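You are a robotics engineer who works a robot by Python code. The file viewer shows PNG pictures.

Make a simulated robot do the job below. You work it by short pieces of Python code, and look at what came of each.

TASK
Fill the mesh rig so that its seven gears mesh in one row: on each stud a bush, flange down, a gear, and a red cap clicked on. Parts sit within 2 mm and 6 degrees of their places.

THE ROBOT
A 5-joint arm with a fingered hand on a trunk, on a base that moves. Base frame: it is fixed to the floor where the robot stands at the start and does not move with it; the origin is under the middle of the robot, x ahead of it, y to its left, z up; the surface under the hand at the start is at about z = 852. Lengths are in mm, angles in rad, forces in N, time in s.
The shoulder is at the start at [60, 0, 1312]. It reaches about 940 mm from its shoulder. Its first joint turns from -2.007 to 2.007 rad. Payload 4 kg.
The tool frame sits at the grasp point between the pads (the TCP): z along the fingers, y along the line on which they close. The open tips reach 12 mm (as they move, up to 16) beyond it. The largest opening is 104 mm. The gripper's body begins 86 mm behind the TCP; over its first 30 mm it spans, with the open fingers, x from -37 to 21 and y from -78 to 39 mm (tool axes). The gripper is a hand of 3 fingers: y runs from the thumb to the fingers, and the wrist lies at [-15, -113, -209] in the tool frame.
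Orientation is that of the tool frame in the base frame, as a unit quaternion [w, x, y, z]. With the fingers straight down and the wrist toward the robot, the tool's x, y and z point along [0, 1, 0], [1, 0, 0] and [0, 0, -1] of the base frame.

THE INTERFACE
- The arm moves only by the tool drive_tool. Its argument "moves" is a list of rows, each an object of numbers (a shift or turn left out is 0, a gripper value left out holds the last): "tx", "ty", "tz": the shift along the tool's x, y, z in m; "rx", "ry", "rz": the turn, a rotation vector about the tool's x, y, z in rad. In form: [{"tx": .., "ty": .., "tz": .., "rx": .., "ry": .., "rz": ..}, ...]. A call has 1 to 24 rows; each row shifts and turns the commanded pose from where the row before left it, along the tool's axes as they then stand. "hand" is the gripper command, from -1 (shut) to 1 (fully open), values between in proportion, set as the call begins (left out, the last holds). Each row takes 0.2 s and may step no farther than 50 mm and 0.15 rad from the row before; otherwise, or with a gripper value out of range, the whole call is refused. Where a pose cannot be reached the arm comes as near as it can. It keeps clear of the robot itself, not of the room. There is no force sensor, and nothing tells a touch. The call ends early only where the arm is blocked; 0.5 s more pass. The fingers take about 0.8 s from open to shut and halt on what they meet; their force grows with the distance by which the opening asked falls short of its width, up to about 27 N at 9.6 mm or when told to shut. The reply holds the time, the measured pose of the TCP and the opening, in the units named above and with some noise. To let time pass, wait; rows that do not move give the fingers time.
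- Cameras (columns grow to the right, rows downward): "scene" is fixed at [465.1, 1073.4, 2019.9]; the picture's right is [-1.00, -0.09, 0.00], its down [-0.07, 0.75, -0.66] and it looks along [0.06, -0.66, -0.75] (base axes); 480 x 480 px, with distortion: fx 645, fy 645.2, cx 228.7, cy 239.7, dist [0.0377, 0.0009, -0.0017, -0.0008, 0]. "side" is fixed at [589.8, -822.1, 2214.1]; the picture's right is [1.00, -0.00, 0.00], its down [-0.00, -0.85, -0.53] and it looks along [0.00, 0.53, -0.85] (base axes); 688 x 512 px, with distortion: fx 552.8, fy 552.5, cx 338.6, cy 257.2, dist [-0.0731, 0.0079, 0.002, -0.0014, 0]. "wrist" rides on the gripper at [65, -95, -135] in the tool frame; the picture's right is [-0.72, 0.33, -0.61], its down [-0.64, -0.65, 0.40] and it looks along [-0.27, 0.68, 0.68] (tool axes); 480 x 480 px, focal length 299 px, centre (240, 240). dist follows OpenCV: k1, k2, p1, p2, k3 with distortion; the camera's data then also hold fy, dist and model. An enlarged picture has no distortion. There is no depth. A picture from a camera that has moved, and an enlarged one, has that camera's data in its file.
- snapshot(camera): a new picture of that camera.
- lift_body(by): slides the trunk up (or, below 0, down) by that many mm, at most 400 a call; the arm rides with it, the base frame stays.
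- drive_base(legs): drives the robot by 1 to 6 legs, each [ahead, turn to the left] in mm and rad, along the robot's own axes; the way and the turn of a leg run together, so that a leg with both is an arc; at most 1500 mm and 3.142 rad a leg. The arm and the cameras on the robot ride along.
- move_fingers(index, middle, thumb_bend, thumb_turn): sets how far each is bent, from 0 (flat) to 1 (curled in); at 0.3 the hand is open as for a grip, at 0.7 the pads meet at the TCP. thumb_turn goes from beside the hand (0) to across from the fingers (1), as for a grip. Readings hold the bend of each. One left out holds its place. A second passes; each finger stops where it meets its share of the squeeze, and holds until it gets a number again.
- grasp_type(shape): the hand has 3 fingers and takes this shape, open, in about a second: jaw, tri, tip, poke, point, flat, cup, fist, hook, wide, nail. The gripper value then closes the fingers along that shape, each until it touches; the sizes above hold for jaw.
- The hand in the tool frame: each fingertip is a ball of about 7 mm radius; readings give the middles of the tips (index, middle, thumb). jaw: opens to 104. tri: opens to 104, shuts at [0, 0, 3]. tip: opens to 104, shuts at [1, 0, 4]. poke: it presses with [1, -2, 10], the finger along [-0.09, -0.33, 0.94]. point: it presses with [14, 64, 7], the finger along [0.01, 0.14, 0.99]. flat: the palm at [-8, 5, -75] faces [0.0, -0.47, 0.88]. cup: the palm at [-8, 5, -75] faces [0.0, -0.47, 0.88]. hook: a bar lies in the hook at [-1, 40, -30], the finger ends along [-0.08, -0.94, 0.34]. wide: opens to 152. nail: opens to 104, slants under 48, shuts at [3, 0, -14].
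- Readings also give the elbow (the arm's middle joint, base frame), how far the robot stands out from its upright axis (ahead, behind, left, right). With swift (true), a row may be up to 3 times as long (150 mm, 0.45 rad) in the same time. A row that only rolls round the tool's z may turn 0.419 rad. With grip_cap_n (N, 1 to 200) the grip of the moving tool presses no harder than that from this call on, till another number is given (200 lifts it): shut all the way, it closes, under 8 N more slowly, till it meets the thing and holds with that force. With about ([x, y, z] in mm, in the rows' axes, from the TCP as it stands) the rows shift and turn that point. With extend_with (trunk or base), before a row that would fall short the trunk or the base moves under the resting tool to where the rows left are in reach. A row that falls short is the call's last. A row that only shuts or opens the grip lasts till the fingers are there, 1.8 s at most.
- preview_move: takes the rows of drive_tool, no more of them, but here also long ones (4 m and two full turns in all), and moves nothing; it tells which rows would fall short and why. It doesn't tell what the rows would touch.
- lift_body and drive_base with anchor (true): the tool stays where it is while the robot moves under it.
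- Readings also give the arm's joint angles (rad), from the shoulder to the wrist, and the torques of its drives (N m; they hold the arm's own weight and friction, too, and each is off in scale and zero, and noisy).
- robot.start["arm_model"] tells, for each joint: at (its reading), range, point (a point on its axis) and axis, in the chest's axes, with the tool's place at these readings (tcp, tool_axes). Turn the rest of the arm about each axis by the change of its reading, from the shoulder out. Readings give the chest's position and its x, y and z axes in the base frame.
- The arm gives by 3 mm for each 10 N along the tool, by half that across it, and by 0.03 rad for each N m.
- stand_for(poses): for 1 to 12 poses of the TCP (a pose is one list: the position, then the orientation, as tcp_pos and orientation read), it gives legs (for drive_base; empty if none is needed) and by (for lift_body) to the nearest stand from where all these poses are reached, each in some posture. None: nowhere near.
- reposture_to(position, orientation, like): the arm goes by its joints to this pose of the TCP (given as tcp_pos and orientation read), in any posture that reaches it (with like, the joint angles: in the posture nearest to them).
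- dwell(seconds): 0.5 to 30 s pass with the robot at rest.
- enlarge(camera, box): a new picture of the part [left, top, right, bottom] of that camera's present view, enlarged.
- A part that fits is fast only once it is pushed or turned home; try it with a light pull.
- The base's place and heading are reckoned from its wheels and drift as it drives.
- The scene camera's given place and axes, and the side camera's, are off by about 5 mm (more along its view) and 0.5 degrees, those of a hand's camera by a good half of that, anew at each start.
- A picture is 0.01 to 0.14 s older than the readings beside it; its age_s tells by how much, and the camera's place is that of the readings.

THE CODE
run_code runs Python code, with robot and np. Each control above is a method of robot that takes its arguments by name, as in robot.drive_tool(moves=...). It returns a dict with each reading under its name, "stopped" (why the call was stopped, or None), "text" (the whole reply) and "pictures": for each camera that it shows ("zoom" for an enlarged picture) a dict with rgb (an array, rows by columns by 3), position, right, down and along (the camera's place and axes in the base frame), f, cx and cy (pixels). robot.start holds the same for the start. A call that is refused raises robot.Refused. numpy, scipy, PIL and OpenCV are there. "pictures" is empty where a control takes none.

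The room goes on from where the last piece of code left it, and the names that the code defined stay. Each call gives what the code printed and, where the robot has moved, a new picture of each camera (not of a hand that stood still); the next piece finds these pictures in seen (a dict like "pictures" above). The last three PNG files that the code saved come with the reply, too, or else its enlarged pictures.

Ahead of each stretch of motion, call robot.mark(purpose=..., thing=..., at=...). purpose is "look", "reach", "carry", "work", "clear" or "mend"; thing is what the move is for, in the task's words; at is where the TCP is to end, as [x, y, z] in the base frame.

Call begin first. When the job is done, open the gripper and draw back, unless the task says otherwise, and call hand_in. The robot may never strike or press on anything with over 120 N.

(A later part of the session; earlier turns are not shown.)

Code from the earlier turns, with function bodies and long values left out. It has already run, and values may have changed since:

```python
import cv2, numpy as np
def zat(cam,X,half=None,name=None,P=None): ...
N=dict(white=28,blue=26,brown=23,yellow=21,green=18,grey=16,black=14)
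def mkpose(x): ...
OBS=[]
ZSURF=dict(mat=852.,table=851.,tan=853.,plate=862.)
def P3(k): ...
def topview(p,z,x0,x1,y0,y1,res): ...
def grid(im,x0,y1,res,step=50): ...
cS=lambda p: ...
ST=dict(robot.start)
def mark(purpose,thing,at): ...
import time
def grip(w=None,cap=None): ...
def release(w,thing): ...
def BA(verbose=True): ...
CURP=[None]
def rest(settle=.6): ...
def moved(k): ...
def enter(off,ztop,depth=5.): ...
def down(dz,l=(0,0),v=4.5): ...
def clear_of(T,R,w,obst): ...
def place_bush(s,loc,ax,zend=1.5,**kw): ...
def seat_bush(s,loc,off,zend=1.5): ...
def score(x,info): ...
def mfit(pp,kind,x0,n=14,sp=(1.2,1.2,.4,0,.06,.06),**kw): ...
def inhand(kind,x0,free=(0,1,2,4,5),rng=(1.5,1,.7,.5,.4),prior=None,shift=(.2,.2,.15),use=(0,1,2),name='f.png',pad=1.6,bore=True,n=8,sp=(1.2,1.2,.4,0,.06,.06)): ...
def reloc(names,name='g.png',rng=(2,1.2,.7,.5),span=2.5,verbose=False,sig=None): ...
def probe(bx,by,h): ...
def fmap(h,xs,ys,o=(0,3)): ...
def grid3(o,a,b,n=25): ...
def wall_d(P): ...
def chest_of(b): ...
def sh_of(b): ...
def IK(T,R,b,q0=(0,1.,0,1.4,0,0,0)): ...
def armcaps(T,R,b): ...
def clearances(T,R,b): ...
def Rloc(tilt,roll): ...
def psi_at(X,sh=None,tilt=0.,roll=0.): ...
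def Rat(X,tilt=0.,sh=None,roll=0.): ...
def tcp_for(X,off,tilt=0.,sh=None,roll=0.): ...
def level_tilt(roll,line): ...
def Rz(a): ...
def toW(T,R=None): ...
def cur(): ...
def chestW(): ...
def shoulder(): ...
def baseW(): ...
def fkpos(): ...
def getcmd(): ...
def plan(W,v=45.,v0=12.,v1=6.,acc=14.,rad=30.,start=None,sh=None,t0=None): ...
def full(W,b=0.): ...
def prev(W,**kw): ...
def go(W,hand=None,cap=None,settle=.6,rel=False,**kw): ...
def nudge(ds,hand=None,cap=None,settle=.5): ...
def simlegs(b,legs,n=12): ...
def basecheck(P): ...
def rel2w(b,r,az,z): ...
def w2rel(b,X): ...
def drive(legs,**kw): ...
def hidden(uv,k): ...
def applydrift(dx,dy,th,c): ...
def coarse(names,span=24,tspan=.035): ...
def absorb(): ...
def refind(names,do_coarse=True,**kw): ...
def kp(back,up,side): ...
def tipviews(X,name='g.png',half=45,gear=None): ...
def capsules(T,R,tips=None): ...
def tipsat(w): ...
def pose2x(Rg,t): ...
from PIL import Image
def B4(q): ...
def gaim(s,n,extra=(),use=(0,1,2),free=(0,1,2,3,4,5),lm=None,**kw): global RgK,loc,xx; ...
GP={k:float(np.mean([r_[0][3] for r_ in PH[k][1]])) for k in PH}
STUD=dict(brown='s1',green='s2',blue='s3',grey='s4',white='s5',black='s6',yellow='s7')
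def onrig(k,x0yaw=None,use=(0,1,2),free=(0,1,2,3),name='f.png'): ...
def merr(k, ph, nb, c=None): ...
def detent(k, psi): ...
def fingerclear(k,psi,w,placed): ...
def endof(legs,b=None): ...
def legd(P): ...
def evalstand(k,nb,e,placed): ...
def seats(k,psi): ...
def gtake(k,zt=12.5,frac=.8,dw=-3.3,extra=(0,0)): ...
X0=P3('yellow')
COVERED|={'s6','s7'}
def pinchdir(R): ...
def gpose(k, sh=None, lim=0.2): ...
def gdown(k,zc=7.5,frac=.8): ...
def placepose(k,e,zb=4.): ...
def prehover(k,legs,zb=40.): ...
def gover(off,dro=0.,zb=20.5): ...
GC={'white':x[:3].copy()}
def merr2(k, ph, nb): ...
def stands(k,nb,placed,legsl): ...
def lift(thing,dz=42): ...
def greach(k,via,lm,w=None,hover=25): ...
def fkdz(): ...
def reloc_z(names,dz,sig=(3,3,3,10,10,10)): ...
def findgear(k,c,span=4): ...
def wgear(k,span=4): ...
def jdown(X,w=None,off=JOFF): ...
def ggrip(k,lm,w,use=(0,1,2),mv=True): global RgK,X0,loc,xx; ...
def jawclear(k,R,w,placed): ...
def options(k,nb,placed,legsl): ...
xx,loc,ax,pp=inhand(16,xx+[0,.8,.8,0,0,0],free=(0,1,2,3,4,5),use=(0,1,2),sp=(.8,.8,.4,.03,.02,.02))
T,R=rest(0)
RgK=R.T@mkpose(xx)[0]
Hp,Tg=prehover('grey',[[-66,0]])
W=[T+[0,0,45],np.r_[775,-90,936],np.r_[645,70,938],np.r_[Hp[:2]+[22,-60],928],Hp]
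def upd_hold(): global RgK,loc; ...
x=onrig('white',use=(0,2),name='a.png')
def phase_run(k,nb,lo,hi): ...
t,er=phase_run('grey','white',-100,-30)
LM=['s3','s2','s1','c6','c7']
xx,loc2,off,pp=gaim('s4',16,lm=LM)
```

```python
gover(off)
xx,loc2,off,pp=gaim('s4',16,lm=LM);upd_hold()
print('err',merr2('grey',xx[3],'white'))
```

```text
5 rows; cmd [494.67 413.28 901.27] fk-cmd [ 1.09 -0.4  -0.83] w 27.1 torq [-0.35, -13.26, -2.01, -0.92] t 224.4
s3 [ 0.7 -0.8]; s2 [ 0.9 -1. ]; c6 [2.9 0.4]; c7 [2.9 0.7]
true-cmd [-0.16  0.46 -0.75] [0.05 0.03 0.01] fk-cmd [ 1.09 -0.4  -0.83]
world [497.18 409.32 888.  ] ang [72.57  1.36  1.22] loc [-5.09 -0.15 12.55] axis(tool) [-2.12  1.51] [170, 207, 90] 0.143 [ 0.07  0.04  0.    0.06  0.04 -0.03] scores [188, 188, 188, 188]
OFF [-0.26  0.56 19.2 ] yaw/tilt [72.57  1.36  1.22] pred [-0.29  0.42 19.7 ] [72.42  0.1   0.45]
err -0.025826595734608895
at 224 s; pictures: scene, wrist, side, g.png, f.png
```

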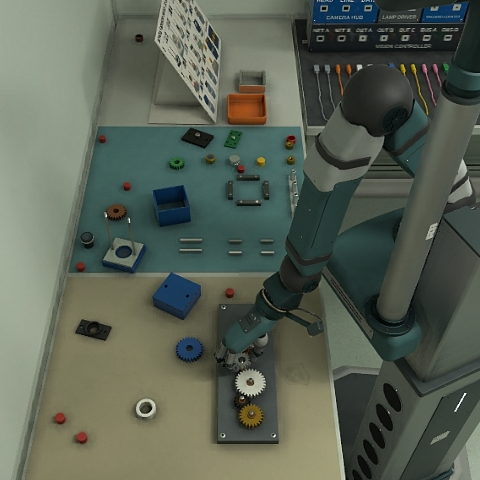

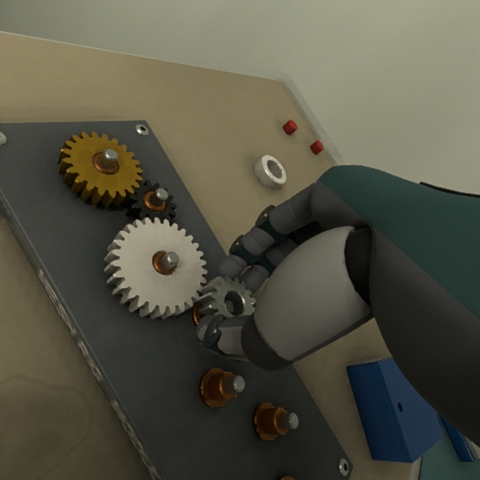

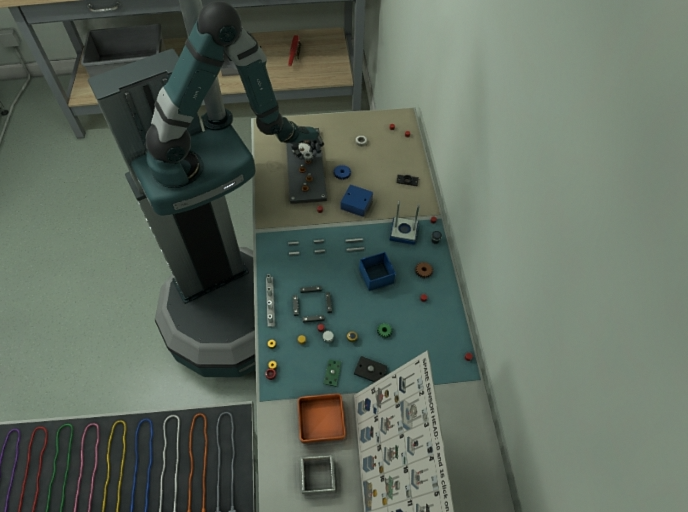

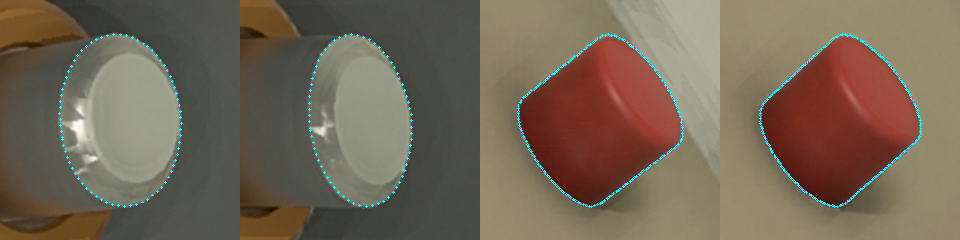

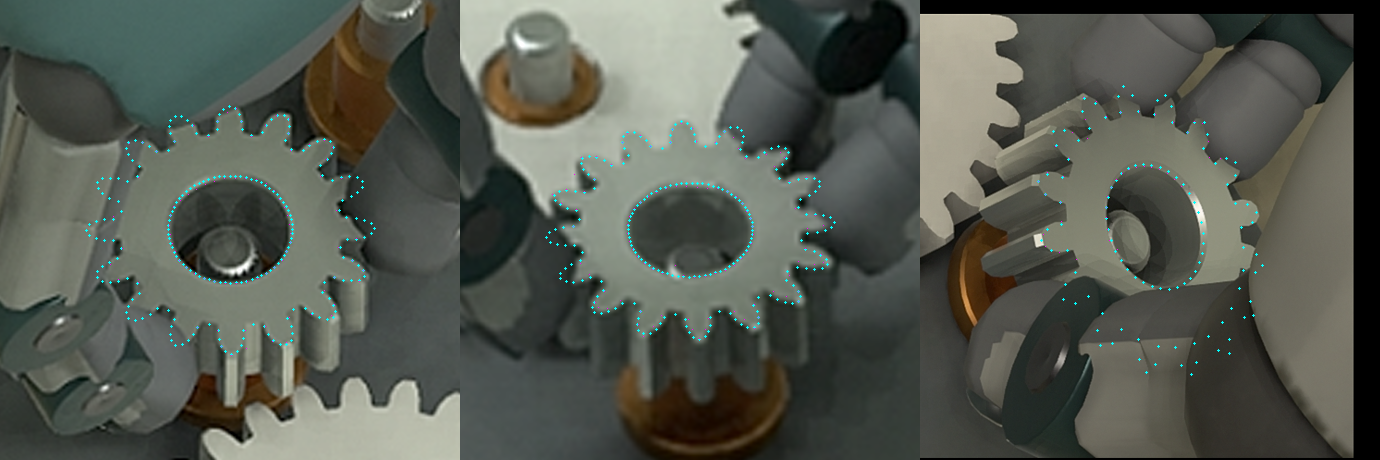

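```python
def gseat(k,off,LM,w,zend=5.5):
    global xx,loc2
    s=STUD[k]
    enter(off*[.8,.8,1],17.,5.)
    xx,loc2,o2,pp=gaim(s,N[k],lm=LM)
    if o2[2]<14 and np.hypot(*o2[:2])<1.3 and np.hypot(*xx[4:])<np.radians(5):
        down(-(o2[2]-zend),(0,0));release(w,k+' gear');GP[k]=xx[3];COVERED.add(s)
        reloc(LM);x=onrig(k,free=(0,1,2,3,4,5));GP[k]=x[3];GC[k]=x[:3].copy();return True
    print('NOT ENTERED');return False
gseat('grey',off,LM,39,6.)
print('mesh',merr2('grey',GP['grey'],'white'))
```

```text
6 rows; cmd [494.88 412.83 894.07] fk-cmd [ 0.39 -0.26  0.44] w 27.1 torq [-1.06, -12.97, -1.98, -0.88] t 225.9
s3 [ 0.2 -0.7]; s2 [ 0.  -0.7]; c6 [-0.1 -1.9] BAD; c7 [ 0.3 -1.7]
true-cmd [-0.34  0.75  0.15] [-0.01  0.03 -0.14] fk-cmd [ 0.39 -0.26  0.44]
world [497.04 409.33 881.86] ang [72.72  1.57  1.43] loc [-4.85 -0.23 12.39] axis(tool) [-2.41  1.65] [168, 207, 94] 0.15 [ 0.02  0.07  0.02 -0.04  0.02  0.05] scores [183, 182, 182, 182]
OFF [-0.44  0.57 13.08] yaw/tilt [72.72  1.57  1.43] pred [-0.25  0.4  12.92] [72.58  1.39  1.17]
2 rows; cmd [494.88 412.83 886.99] fk-cmd [-0.05  0.41  0.14] w 27.1 torq [-0.42, -12.91, -1.71, -0.93] t 226.7
grip w 39.7 [0.56, 0.55, 0.54, 1.0] [[6.5, 25.6, 4.6], [-10.9, 26.8, 4.0], [0.0, -26.7, 3.0]] t 228.0 None
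s3 [-0.8 -0.8]; s2 [-1.1 -0.6]; c6 [-2.2 -2.8] BAD; c7 [-1.7 -2.8]
true-cmd [0.16 1.05 0.6 ] [-0.04 -0.01 -0.18] fk-cmd [0.34 0.69 0.95]
world [497.7  409.12 872.29] ang [73.    0.2  -0.21] loc [-5.35 -0.43 15.33] axis(tool) [-0.44  0.95] [215, 225, 119] 0.18 [-0.03 -0.06 -0.04  0.07 -0.01 -0.06] scores [207, 207, 207, 207]
grey on s4 [0.21 0.36 3.53] [73.    0.2  -0.21]
mesh 0.05909078840050276
at 228 s; pictures: scene, wrist, side, g.png, f.png
```

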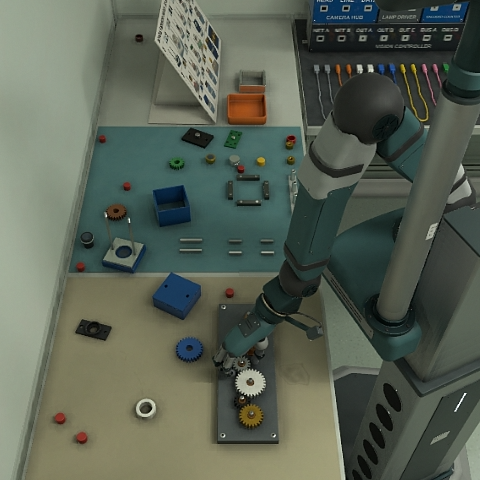

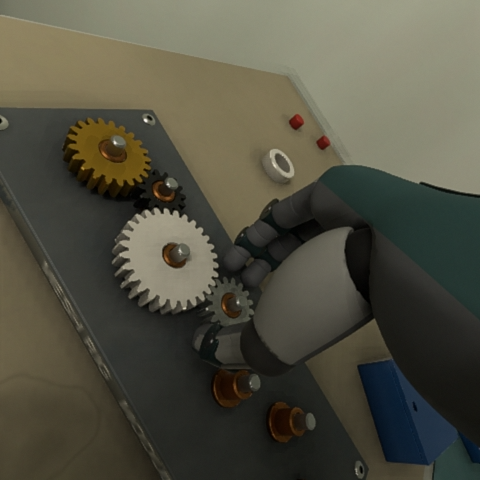

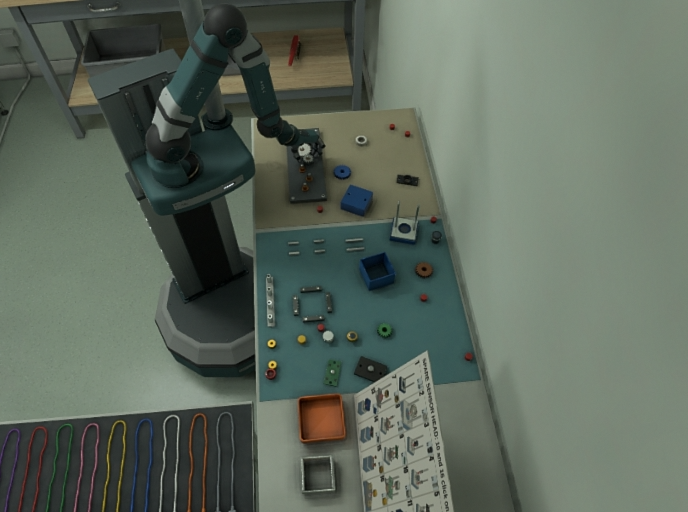

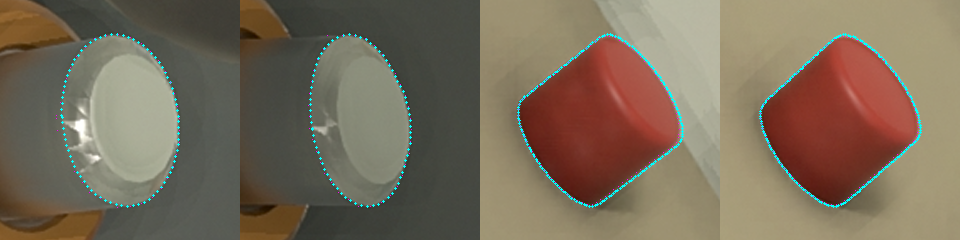

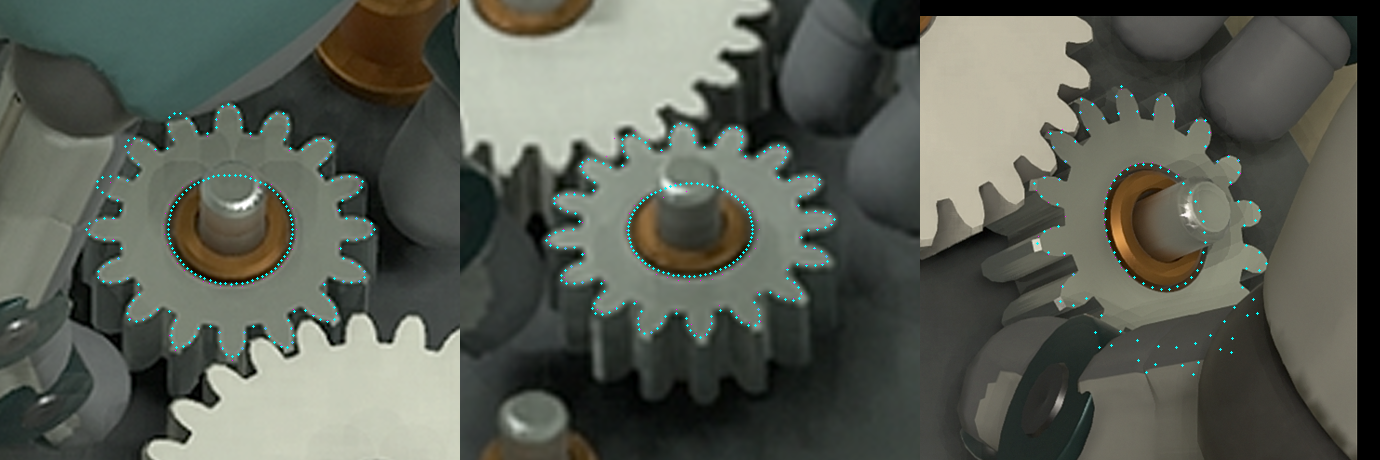

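```python
p=cS(zat('scene',np.array([570,360,868.]),40))
im=topview(p,ZSURF['plate'],520,640,310,420,.2);Image.fromarray(grid(im,520,420,.2,20) if isinstance(im,np.ndarray) else np.array(im)).save('a.png')
print(np.degrees(psi_at(P3('blue'))),P3('blue'))
```

```text
18.59925035858641 [608.49 371.16 852.3 ]
at 228 s; pictures: a.png
```

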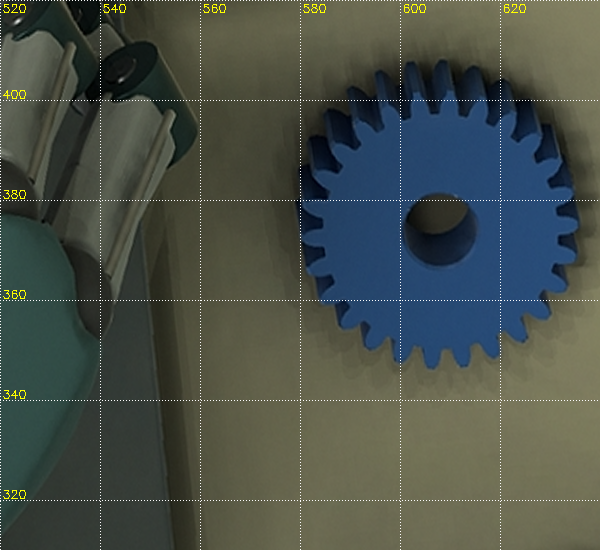

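```python
JOFF=np.array([-3.4,0.,11.6])
T,R=rest(0);tl=np.radians(1.0)
mark('clear','grey gear',T+[0,0,28]);go([T+[0,0,28]],v0=8,v1=14,settle=0.)
H=tcp_for(P3('blue'),JOFF,tl,None,0.)+[0,0,23]
mark('reach','blue gear',H-[0,0,23])
go([np.r_[T[:2]+.3*(H-T)[:2],922,tl,0],np.r_[H+[-10,3,24],tl,0],np.r_[H,tl,0]],hand=64,v0=14,rad=40)
reloc(['blue','c6','c7','s2','s1','yellow' if False else 'c3'])
T,R=rest(0);print('gear in tool',R.T@(P3('blue')-T),ST['fingertips'])
```

```text
2 rows; cmd [495.04 413.88 915.59] read-cmd [-0.19  1.15  0.21] fk-cmd [0.5  1.72 1.72] w 40.4 t 228.8
6 rows; cmd [607.19 374.31 886.9 ] read-cmd [0.45 0.16 1.1 ] fk-cmd [ 0.75 -0.71  0.49] w 61.5 t 230.5
blue [-0.3  0.5]; c6 [-0.9 -0.2]; c7 [-0.5 -0.2]
true-cmd [ 0.01 -0.31  0.37] [-0.02 -0.04 -0.04] fk-cmd [ 0.75 -0.71  0.49]
gear in tool [-3.05 -0.33 34.97] [[6.4, 38.7, 4.6], [-11.1, 39.1, 3.9], [-0.1, -40.0, 3.5]]
at 230 s; pictures: scene, wrist, side, g.png
```

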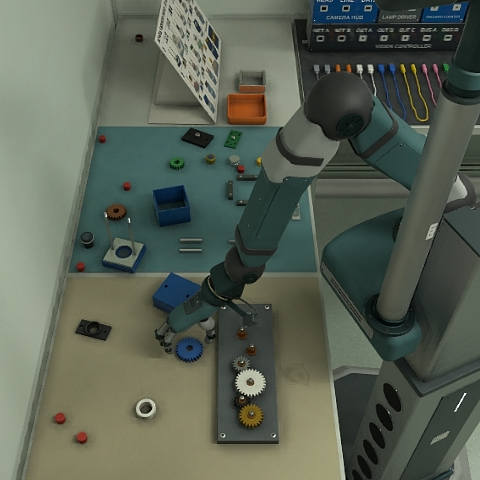

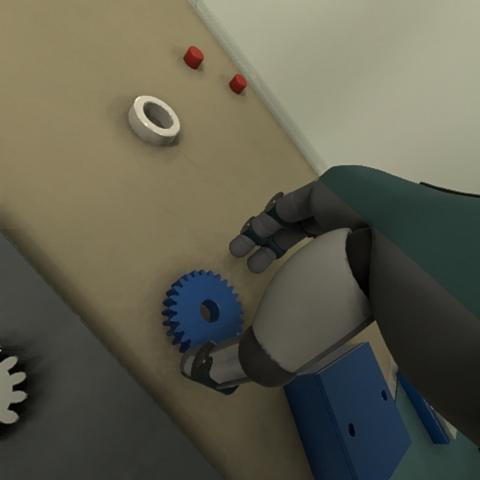

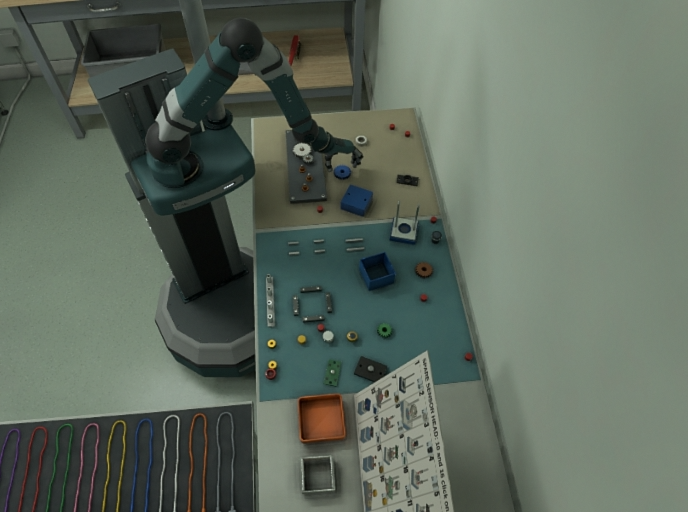

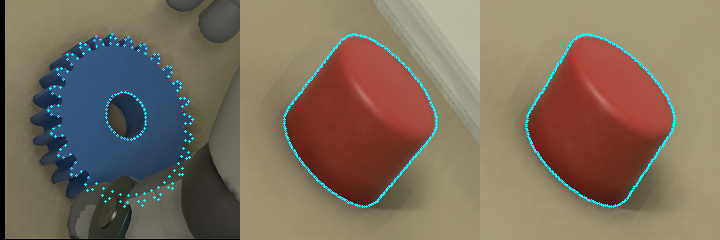

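```python
G=jdown(P3('blue'),off=JOFF)
reloc(['blue','c6','c7']);T,R=rest(0);e=R.T@(P3('blue')-T);print('gear in tool',e)
if np.abs(e-JOFF).max()<1.6:
    ggrip('blue',['c6','c7'],41.5)
    x=onrig('grey',use=(0,1),name='a.png');GP['grey']=x[3];GC['grey']=x[:3].copy()
    options('blue','grey',['white','grey'],[[]]+[[[t,0]] for t in range(-40,-241,-20)])
```

```text
move [ -0.02   0.34 -23.37]
5 rows; cmd [607.17 374.65 863.53] fk-cmd [-0.44 -1.49  0.41] w 61.5 torq [-0.4, -16.28, -2.82, -0.79] t 231.8
blue [0.5 1.1]; c6 [1.  1.1]; c7 [1.  1.1]
true-cmd [-0.61 -0.92  0.13] [ 0.05 -0.05 -0.  ] fk-cmd [-0.44 -1.49  0.41]
gear in tool [-2.99  0.84 11.37]
grip w 44.0 [0.53, 0.52, 0.55, 1.0] [[6.6, 28.9, 4.1], [-11.4, 31.1, 3.9], [-0.4, -32.1, 2.3]] t 233.1 None
c6 [0.1 0.6]; c7 [0.2 0.5]
true-cmd [-0.17 -0.29  0.01] [ 0.01 -0.02  0.04] fk-cmd [ 0.26 -1.25  1.38]
world [607.94 369.12 852.21] ang [ 3.01 -0.8  -0.49] loc [-5.25 -1.01 11.32] axis(tool) [0.89 0.79] [265, 268, 146] 0.156 [ 0.17 -0.25  0.05  0.18 -0.09 -0.18] scores [214, 214, 214, 214]
moved by [-0.57 -2.11 -0.1 ] 0.04545035759814018 [-0.8  -0.49]
world [497.77 409.04 872.26] ang [72.98  0.    0.  ] loc [ 68.34 -91.83 -10.33] axis(tool) [-0.02  0.99] [225, 227] 0.167 [0.07 0.   0.07 0.01] scores [177, 177, 177, 177]
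grey on s4 [0.26 0.25 3.48] [72.98  0.    0.  ]
[] [122. 253.] h -59 r 370 az 88 pinch 25.7 err -1.02 clr -8.4 [ 97.  92. 646.]
[[-40, 0]] [102. 288.] h -59 r 374 az 81 pinch 19.6 err 2.48 clr -4.2 [ 81.  94. 649.]
[[-60, 0]] [ 92. 305.] h -59 r 378 az 78 pinch 16.6 err 1.13 clr -2.2 [ 74.  95. 651.]
[[-80, 0]] [ 81. 322.] h -59 r 383 az 75 pinch 13.7 err -0.19 clr -0.2 [ 69.  95. 652.]
[[-100, 0]] [ 71. 339.] h -59 r 388 az 73 pinch 10.9 err -1.48 clr 1.7 [ 64.  96. 654.]
[[-120, 0]] [ 61. 357.] h -59 r 395 az 70 pinch 8.1 err -2.72 clr 3.5 [ 60.  97. 655.]
[[-140, 0]] [ 51. 374.] h -59 r 403 az 67 pinch 5.5 err 2.36 clr 5.2 [ 58.  97. 657.]
[[-160, 0]] [ 41. 391.] h -59 r 411 az 65 pinch 3.0 err 1.21 clr 6.9 [ 57.  98. 658.]
[[-180, 0]] [ 31. 408.] h -59 r 420 az 62 pinch 0.5 err 0.11 clr 8.5 [ 56.  99. 660.]
[[-200, 0]] [ 20. 426.] h -59 r 430 az 60 pinch -1.8 err -0.94 clr 10.0 [ 56. 100. 661.]
[[-220, 0]] [ 10. 443.] h -59 r 441 az 57 pinch -4.0 err -1.93 clr 11.4 [ 56. 100. 663.]
[[-240, 0]] [  0. 460.] h -59 r 452 az 55 pinch -6.1 err -2.88 clr 12.7 [ 56. 101. 664.]
at 233 s; pictures: scene, wrist, side, g.png, f.png, a.png
```

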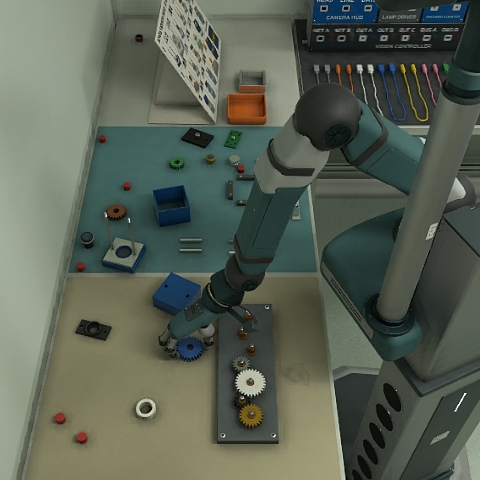

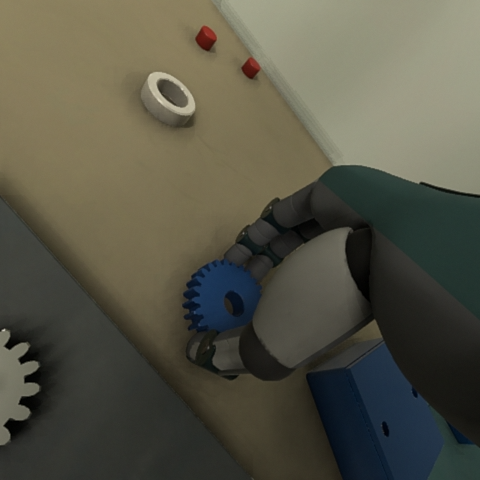

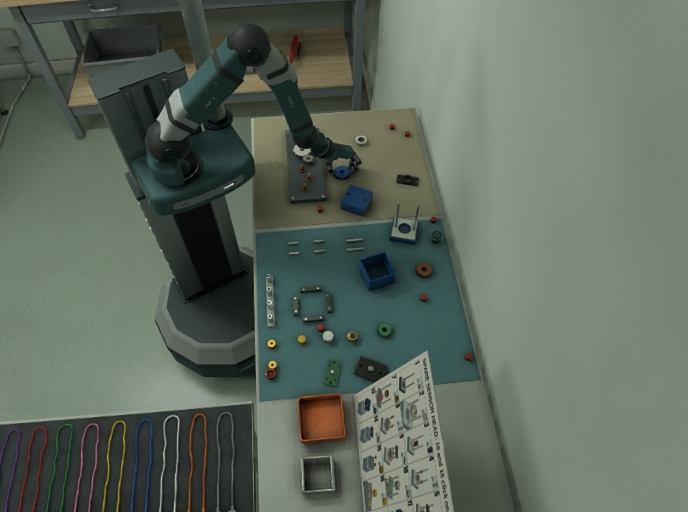

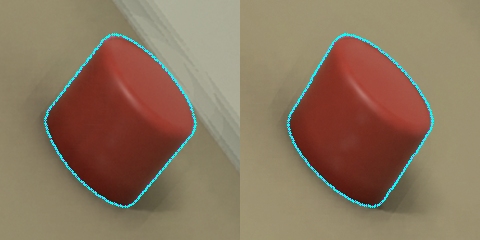

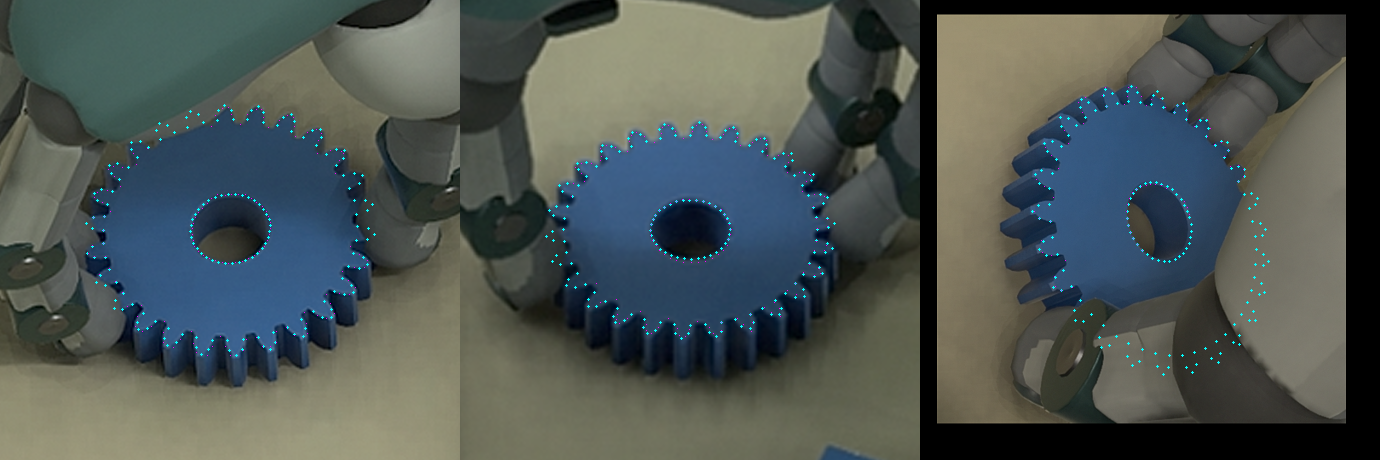

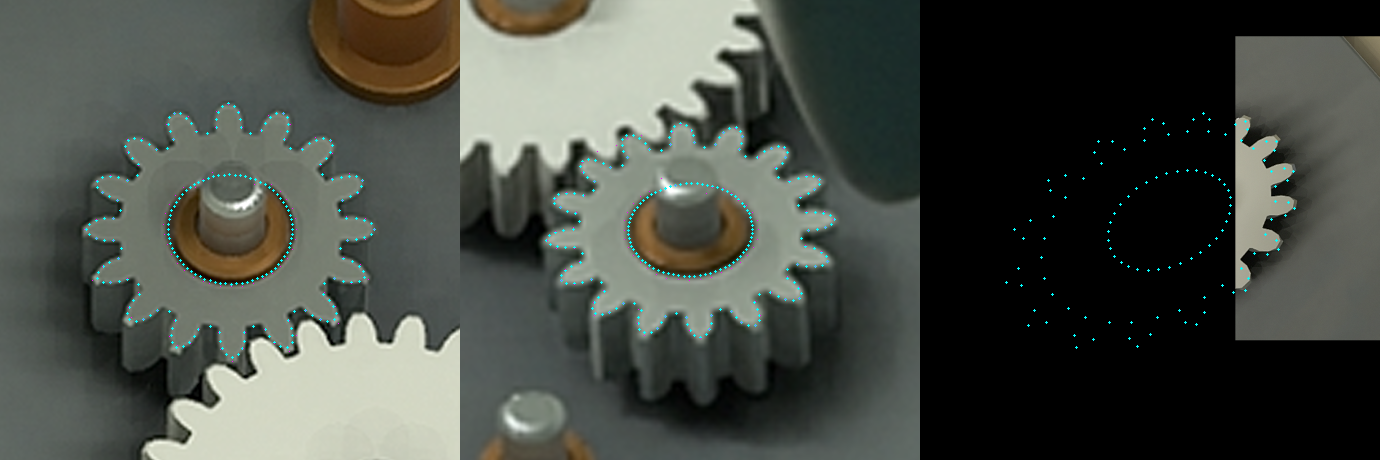

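```python
T,R=rest(0)
Hp,Tg=prehover('blue',[[-182,0]])
W=[T+[0,0,42],np.r_[T[:2]+.45*(Hp-T)[:2],921],Hp]
prev(W);print(Hp)
mark('carry','blue gear',Tg)
go(W,v0=8,rad=35)
reloc(['s2','s1','c5','s3','c3'])
T,R=rest(0)
xx,loc2,ax,pp=inhand(26,pose2x(R@RgK,T+R@loc),free=(0,1,2,3,4,5),sp=(1,1,.6,.04,.03,.03),n=10);upd_hold()
t,er=phase_run('blue','grey',-220,-150);print(t,er,ST['fingertips'])
if np.hypot(*xx[4:])<np.radians(4) and abs(loc[2]-12)<2:
    drive([[t,0]])
    LM=['s2','s1','c5','c6','c7']
    refind(LM)
    xx,loc2,off,pp=gaim('s3',26,lm=LM);upd_hold()
    options('blue','grey',['white','grey'],[[]])
```

```text
7 rows: every row is in reach
[573.22 219.   920.11]
8 rows; cmd [573.22 219.   920.11] read-cmd [ 1.51 -0.9  -0.31] fk-cmd [ 1.49 -1.69 -0.59] w 46.4 t 235.2
c5 [-0.6  1.3]; c3 [-0.3  1.2] BAD
true-cmd [ 0.34 -0.96  0.5 ] [-0.05 -0.11  0.02] fk-cmd [ 1.49 -1.69 -0.59]
world [573.27 212.1  907.52] ang [-14.6    0.48  -0.47] loc [-5.9  -0.56 13.09] axis(tool) [-0.59  0.57] [260, 281, 115] 0.183 [ 0.19  0.16 -0.03  0.14  0.1  -0.14] scores [216, 216, 215, 215]
-192.0 0.006673761708856998 [[6.9, 26.8, 3.2], [-9.8, 29.5, 3.5], [-1.9, -32.8, 2.8]]
stopped None t 237.3 base [  26.02  414.05   -1.04 1173.8 ] wanted [ 24.44 418.54  -1.04] odo [25.1, 416.8, -1.023] cmd [479.25 378.34 918.39] cmd-rode [ 1.95 -1.76 -2.  ] fk-cmd [-0.29  0.14  1.27]
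coarse [ 2.57  2.   -4.    0.01] 4
s1 [0. 0.] BAD; c5 [ 3.3 -2.3] BAD; c6 [-0.7  0.2]; c7 [-1.1 -0.4]
true-cmd [-1.95  0.66  0.58] [0.07 0.24 0.25] fk-cmd [-0.29  0.14  1.27]
drift [-3.97 -7.31] -0.27 base [  25.87  408.16   -1.03 1173.8 ]
s1 [0. 0.] BAD; c5 [ 0.6 -1.9] BAD; c6 [-1.9 -0.7]; c7 [-2.1 -1.1]
true-cmd [0.11 0.32 0.27] [-0.04  0.09  0.02] fk-cmd [-0.29  0.14  1.27]
s1 [0. 0.] BAD; c5 [ 0.6 -1.9] BAD; c6 [-1.8 -0.6]; c7 [-2.1 -1.1]
true-cmd [0.11 0.31 0.27] [-0.04  0.08  0.02] fk-cmd [-0.29  0.14  1.27]
world [478.35 372.22 906.73] ang [-15.46  -0.3    0.03] loc [-3.07 -1.31 11.91] axis(tool) [0.24 1.01] [272, 283, 27] 0.183 [ 0.12  0.09  0.03  0.06  0.05 -0.05] scores [180, 180, 179, 111]
OFF [-1.65  1.69 37.96] yaw/tilt [-15.46  -0.3    0.03] pred [-0.85 -1.14 36.79] [-14.23   0.53  -0.4 ]
[] [ 26. 408.] h -59 r 425 az 61 pinch 0.2 err -0.08 clr 10.6 [ 60. 175. 809.]
at 237 s; pictures: scene, wrist, side, g.png, f.png
```

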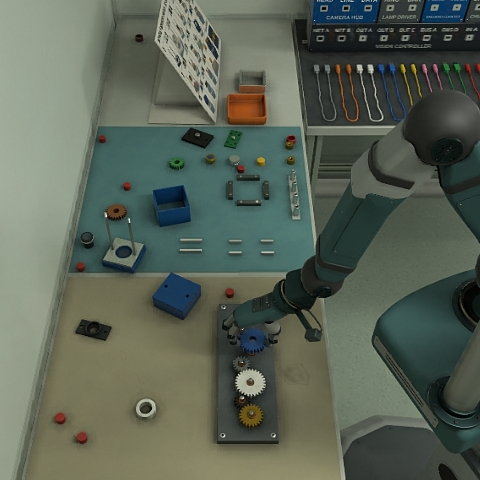

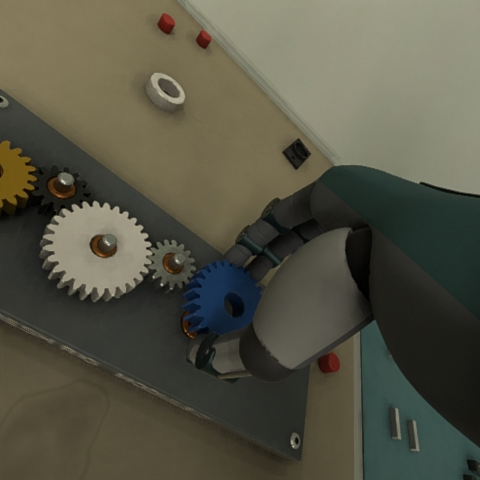

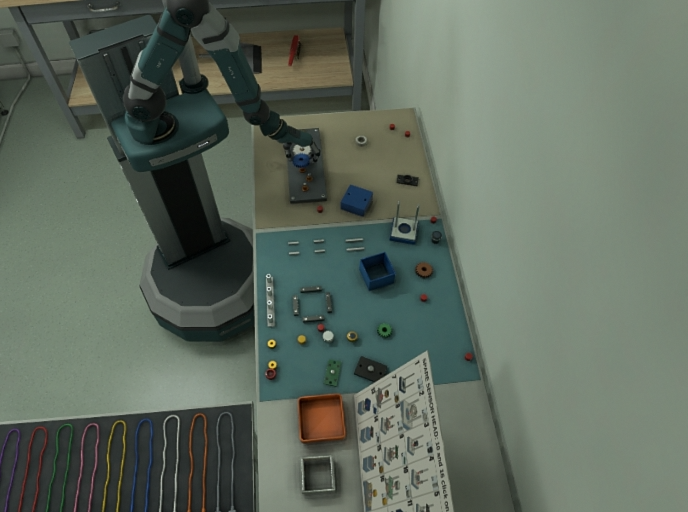

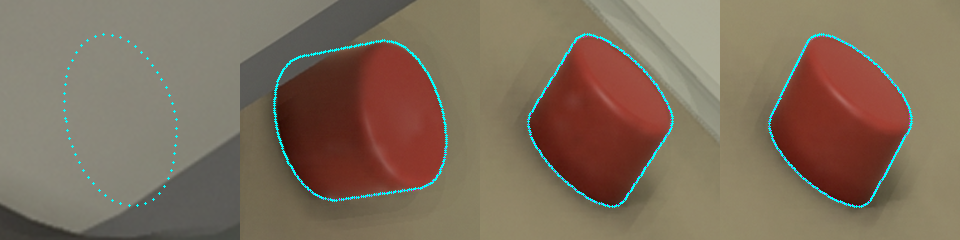

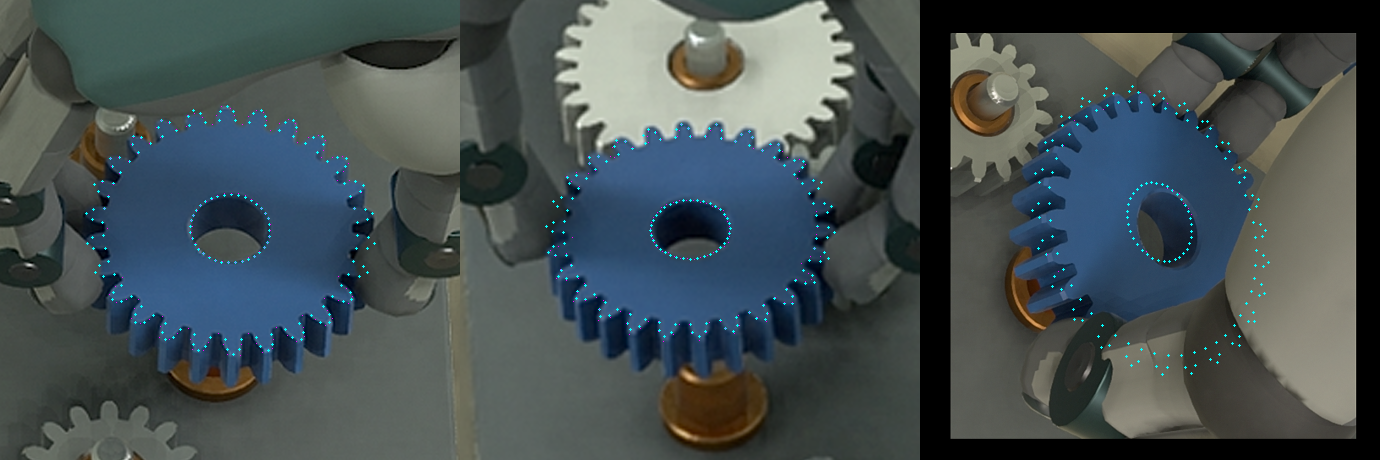

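```python
LM=['s4','s5','s6','c6','c7']
refind(LM,do_coarse=False)
T,R=rest(0)
xx,loc2,ax,pp=inhand(26,xx,free=(0,1,2,3,4,5),sp=(.6,.6,.4,.02,.02,.02));upd_hold();off=xx[:3]-P3('s3');print(off)
gover(off)
xx,loc2,off,pp=gaim('s3',26,lm=LM);upd_hold()
print('err',merr2('blue',xx[3],'grey'))
```

```text
s4 [-0.6 -2.7]; s5 [ 0.  -3.9] BAD; s6 [-1.1 -2.8]; c6 [-1.8 -0.6]; c7 [-2. -1.]
true-cmd [0.33 2.83 0.11] [-0.01 -0.01  0.37] fk-cmd [-0.29  0.14  1.27]
drift [-6.09 -1.35] -0.64 base [  26.43  413.91   -1.04 1173.8 ]
s4 [-0.3 -0.2]; s5 [ 0.8 -0.9] BAD; s6 [-0.1 -0. ]; c6 [-0.4 -0.1]; c7 [-0.4 -0.1]
true-cmd [ 0.33  0.18 -0.14] [-0.05 -0.05 -0.  ] fk-cmd [-0.29  0.14  1.27]
world [478.39 372.37 906.7 ] ang [-15.44  -0.31   0.09] loc [-5.6  -1.81 11.54] axis(tool) [0.1  1.08] [267, 283, 105] 0.168 [ 0.16  0.02 -0.05  0.13  0.02 -0.12] scores [217, 217, 217, 217]
[-1.59  1.85 37.91]
5 rows; cmd [481.22 375.98 900.98] fk-cmd [ 0.43 -0.27  2.13] w 46.2 torq [-0.86, -13.84, -1.91, -0.81] t 238.8
s4 [-1.5  1. ]; s5 [-0.6 -1. ] BAD; s6 [-1.7 -0.5]; c6 [-2.8 -1. ] BAD
true-cmd [-0.19 -0.39  1.97] [-0.11  0.04  0.1 ] fk-cmd [ 0.43 -0.27  2.13]
world [480.69 370.67 890.69] ang [-16.17   0.92  -0.4 ] loc [-4.93 -0.55 12.25] axis(tool) [-0.88  0.72] [267, 276, 110] 0.172 [ 0.04  0.29  0.07 -0.03  0.16  0.08] scores [224, 223, 223, 223]
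OFF [ 0.7   0.15 21.95] yaw/tilt [-16.17   0.92  -0.4 ] pred [-0.58 -0.51 22.63] [-16.03  -0.07  -0.03]
err -0.2101570605482921
at 239 s; pictures: scene, wrist, side, g.png, f.png
```

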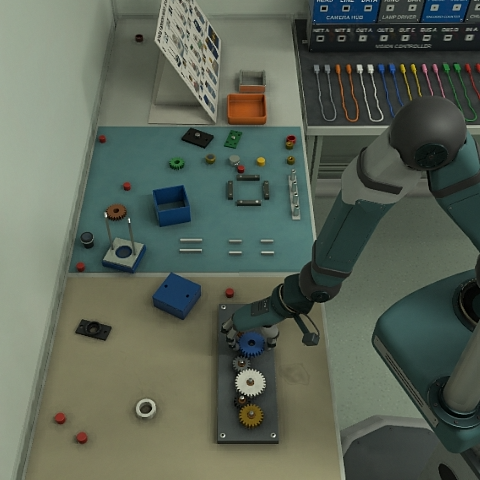

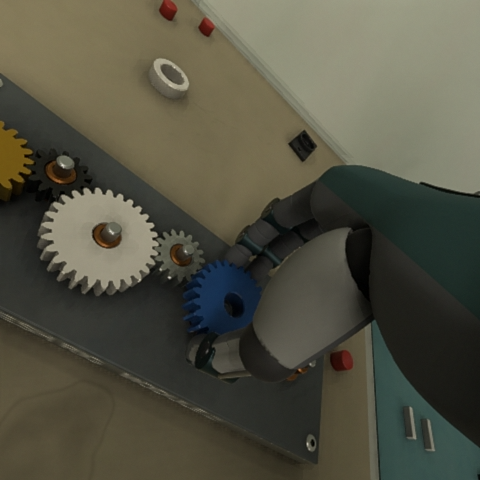

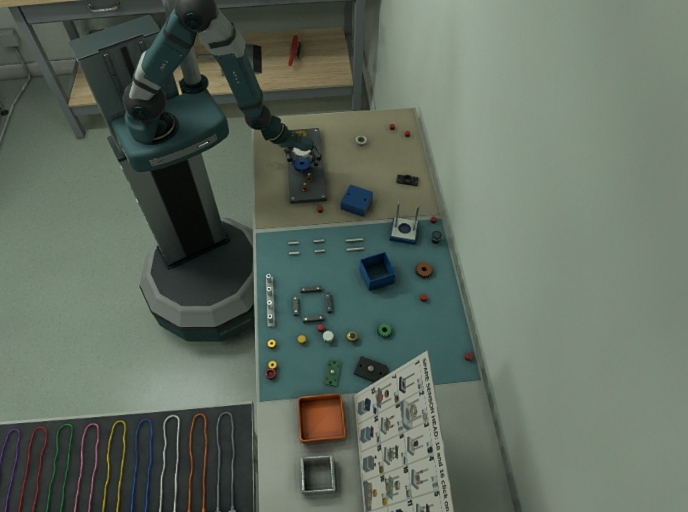

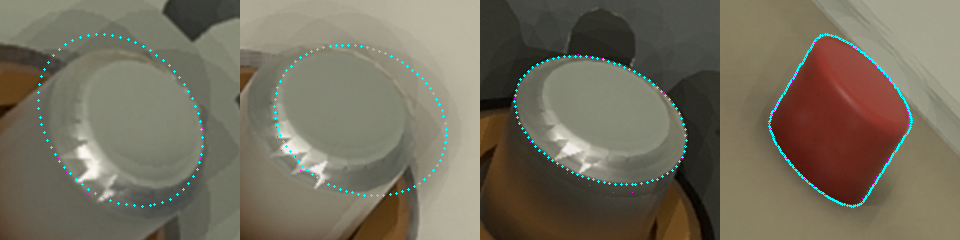

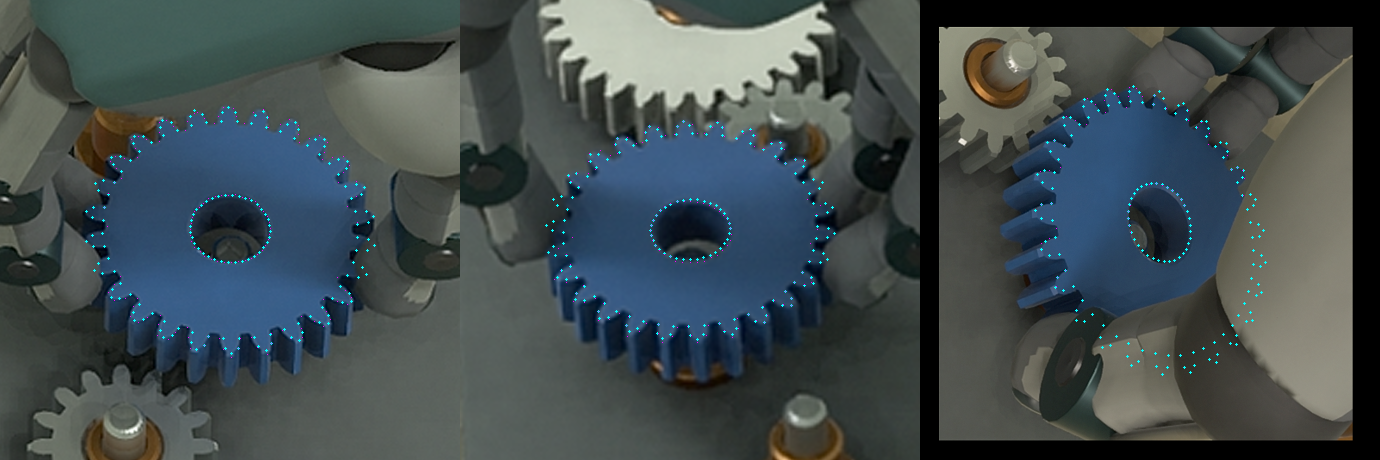

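```python
pid=CURP[0]
n0=len(OBS);OBS[:]=[o for o in OBS if not(o[0]=='wrist' and isinstance(o[1],int) and o[1]>=pid-2 and o[4]=='s4')];print(n0-len(OBS));BA(False)
print(P3('s4'),P3('s3'))
LM=['s6','s7','c6','c7']
gseat('blue',off,LM,59,5.5)
print('mesh',merr2('blue',GP['blue'],'grey'))
```

```text
2
[497.49 408.85 868.76] [479.97 370.57 868.76]
6 rows; cmd [480.66 375.86 891.04] fk-cmd [-0.5  -0.22  0.67] w 46.3 torq [-0.87, -13.3, -2.34, -0.84] t 240.4
s6 [-0.1  0.4]; c6 [1.6 0.7]
true-cmd [ 0.27 -0.31 -0.12] [ 0.07 -0.04 -0.01] fk-cmd [-0.5  -0.22  0.67]
world [479.51 370.14 879.45] ang [-15.63   0.53  -0.2 ] loc [-5.41 -1.59 11.45] axis(tool) [-0.56  0.74] [266, 279, 127] 0.198 [ 0.04 -0.06  0.08 -0.   -0.04  0.  ] scores [202, 201, 201, 201]
OFF [-0.48 -0.47 10.7 ] yaw/tilt [-15.63   0.53  -0.2 ] pred [0.58 0.01 9.92] [-16.04   0.85  -0.22]
2 rows; cmd [480.66 375.86 885.83] fk-cmd [-0.89 -0.93  1.12] w 46.3 torq [-0.25, -13.72, -1.76, -0.72] t 241.0
grip w 58.2 [0.48, 0.47, 0.48, 1.0] [[5.8, 36.5, 4.3], [-11.3, 37.4, 4.0], [-0.7, -38.1, 3.4]] t 242.2 None
s6 [0.1 0.4]; c6 [0.4 0.6]
true-cmd [-0.   -0.34 -0.05] [ 0.   -0.03  0.02] fk-cmd [-1.05 -1.1   1.15]
world [479.4  370.86 872.21] ang [-16.31  -0.02  -0.26] loc [-4.67 -1.47 13.55] axis(tool) [-0.    0.74] [297, 309, 138] 0.23 [ 0.17 -0.3  -0.02  0.21 -0.14 -0.2 ] scores [233, 233, 233, 233]
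blue on s3 [-0.61  0.24  3.46] [-16.31  -0.02  -0.26]
mesh -0.2512435610309713
at 242 s; pictures: scene, wrist, side, g.png, f.png
```

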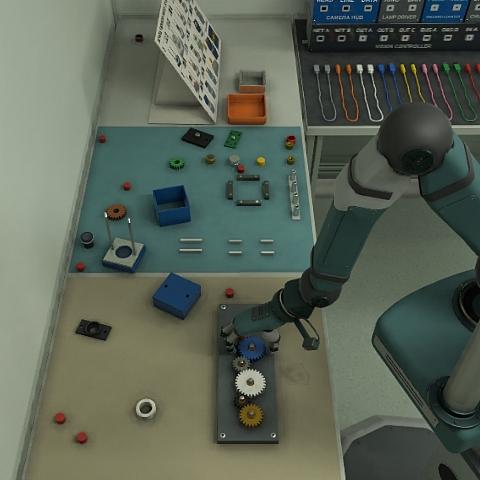

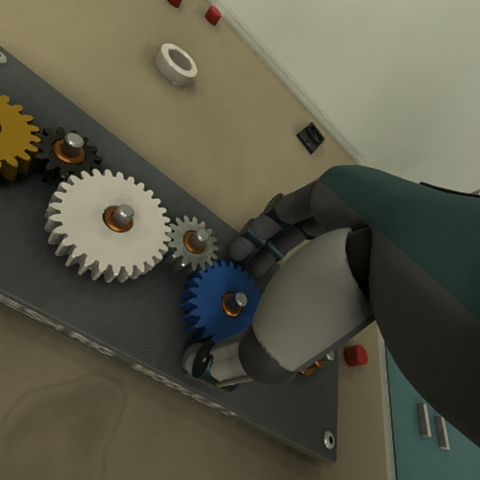

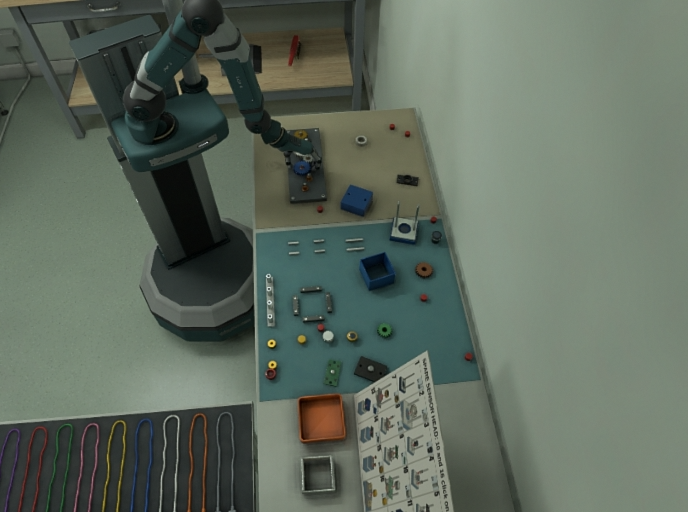

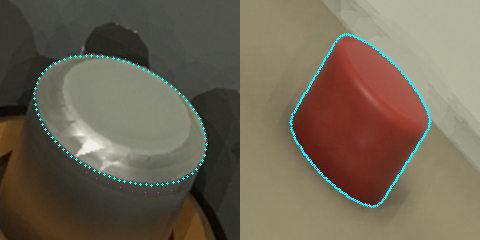

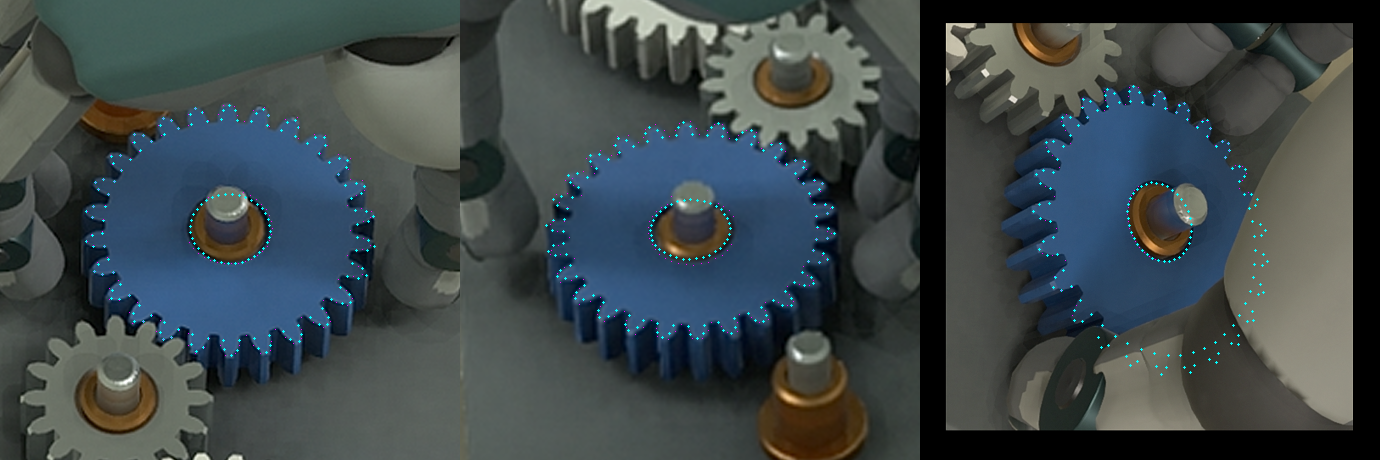

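```python
loc=np.array([-4.5,-.5,11.8])
def jstands(k,nb,placed,legsl):
    for legs in legsl:
        e,P=endof(legs) if legs else (baseW(),np.array([baseW()[:3]]));sh=sh_of(e);tl=np.radians(1.)
        T0=tcp_for(P3(k),JOFF,tl,sh,0.);T1=tcp_for(P3(STUD[k]),loc,tl,sh,0.)
        p0=pinchdir(Rat(T0,tl,sh,0.));R1=Rat(T1,tl,sh,0.);p1=pinchdir(R1);r1,az=w2rel(e,T1)
        print(legs,e[:2].round(),round(np.degrees(e[2])),'r',round(np.hypot(*(T0-sh)[:2])),'r1',round(r1),'az',round(np.degrees(az)),'pinch',np.degrees([p0,p1]).round(1),'err',round(merr2(k,GP[k]+p1-p0,nb),2),'clr',round(jawclear(k,R1,2*N[k]+6,placed),1),basecheck(P))
jstands('green','blue',['blue','grey'],[[[t,0]] for t in range(90,331,20)])
```

```text
[[90, 0]] [ 72. 336.] -59 r 777 r1 404 az 67 pinch [-38.5   5.4] err 2.27 clr 0.2 [ 57. 135. 734.]
[[110, 0]] [ 82. 319.] -59 r 759 r1 396 az 70 pinch [-38.   8.] err 2.93 clr 1.5 [ 57. 126. 715.]
[[130, 0]] [ 92. 302.] -59 r 740 r1 390 az 72 pinch [-37.4  10.7] err -2.68 clr 2.9 [ 57. 118. 697.]
[[150, 0]] [103. 284.] -59 r 722 r1 384 az 75 pinch [-36.8  13.6] err -1.98 clr 4.2 [ 57. 109. 679.]
[[170, 0]] [113. 267.] -59 r 704 r1 379 az 78 pinch [-36.2  16.5] err -1.27 clr 5.6 [ 57. 100. 661.]
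[[190, 0]] [123. 250.] -59 r 686 r1 375 az 81 pinch [-35.5  19.4] err -0.54 clr 7.0 [ 57.  92. 643.]
[[210, 0]] [133. 233.] -59 r 668 r1 373 az 84 pinch [-34.8  22.5] err 0.19 clr 8.5 [ 57.  83. 625.]
[[230, 0]] [143. 215.] -59 r 650 r1 371 az 87 pinch [-34.1  25.5] err 0.92 clr 9.9 [ 57.  75. 606.]
[[250, 0]] [153. 198.] -59 r 632 r1 370 az 90 pinch [-33.3  28.6] err 1.65 clr 11.0 [ 57.  66. 588.]
[[270, 0]] [163. 181.] -59 r 614 r1 371 az 94 pinch [-32.5  31.7] err 2.36 clr 9.4 [ 57.  58. 570.]
[[290, 0]] [174. 164.] -59 r 597 r1 372 az 97 pinch [-31.6  34.8] err 3.06 clr 7.9 [ 57.  49. 552.]
[[310, 0]] [184. 147.] -59 r 579 r1 375 az 100 pinch [-30.7  37.9] err -2.56 clr 6.3 [ 57.  41. 534.]
[[330, 0]] [194. 129.] -59 r 562 r1 378 az 103 pinch [-29.7  40.9] err -1.92 clr 4.7 [ 58.  32. 516.]
at 242 s; pictures: none, as the robot has not moved
```

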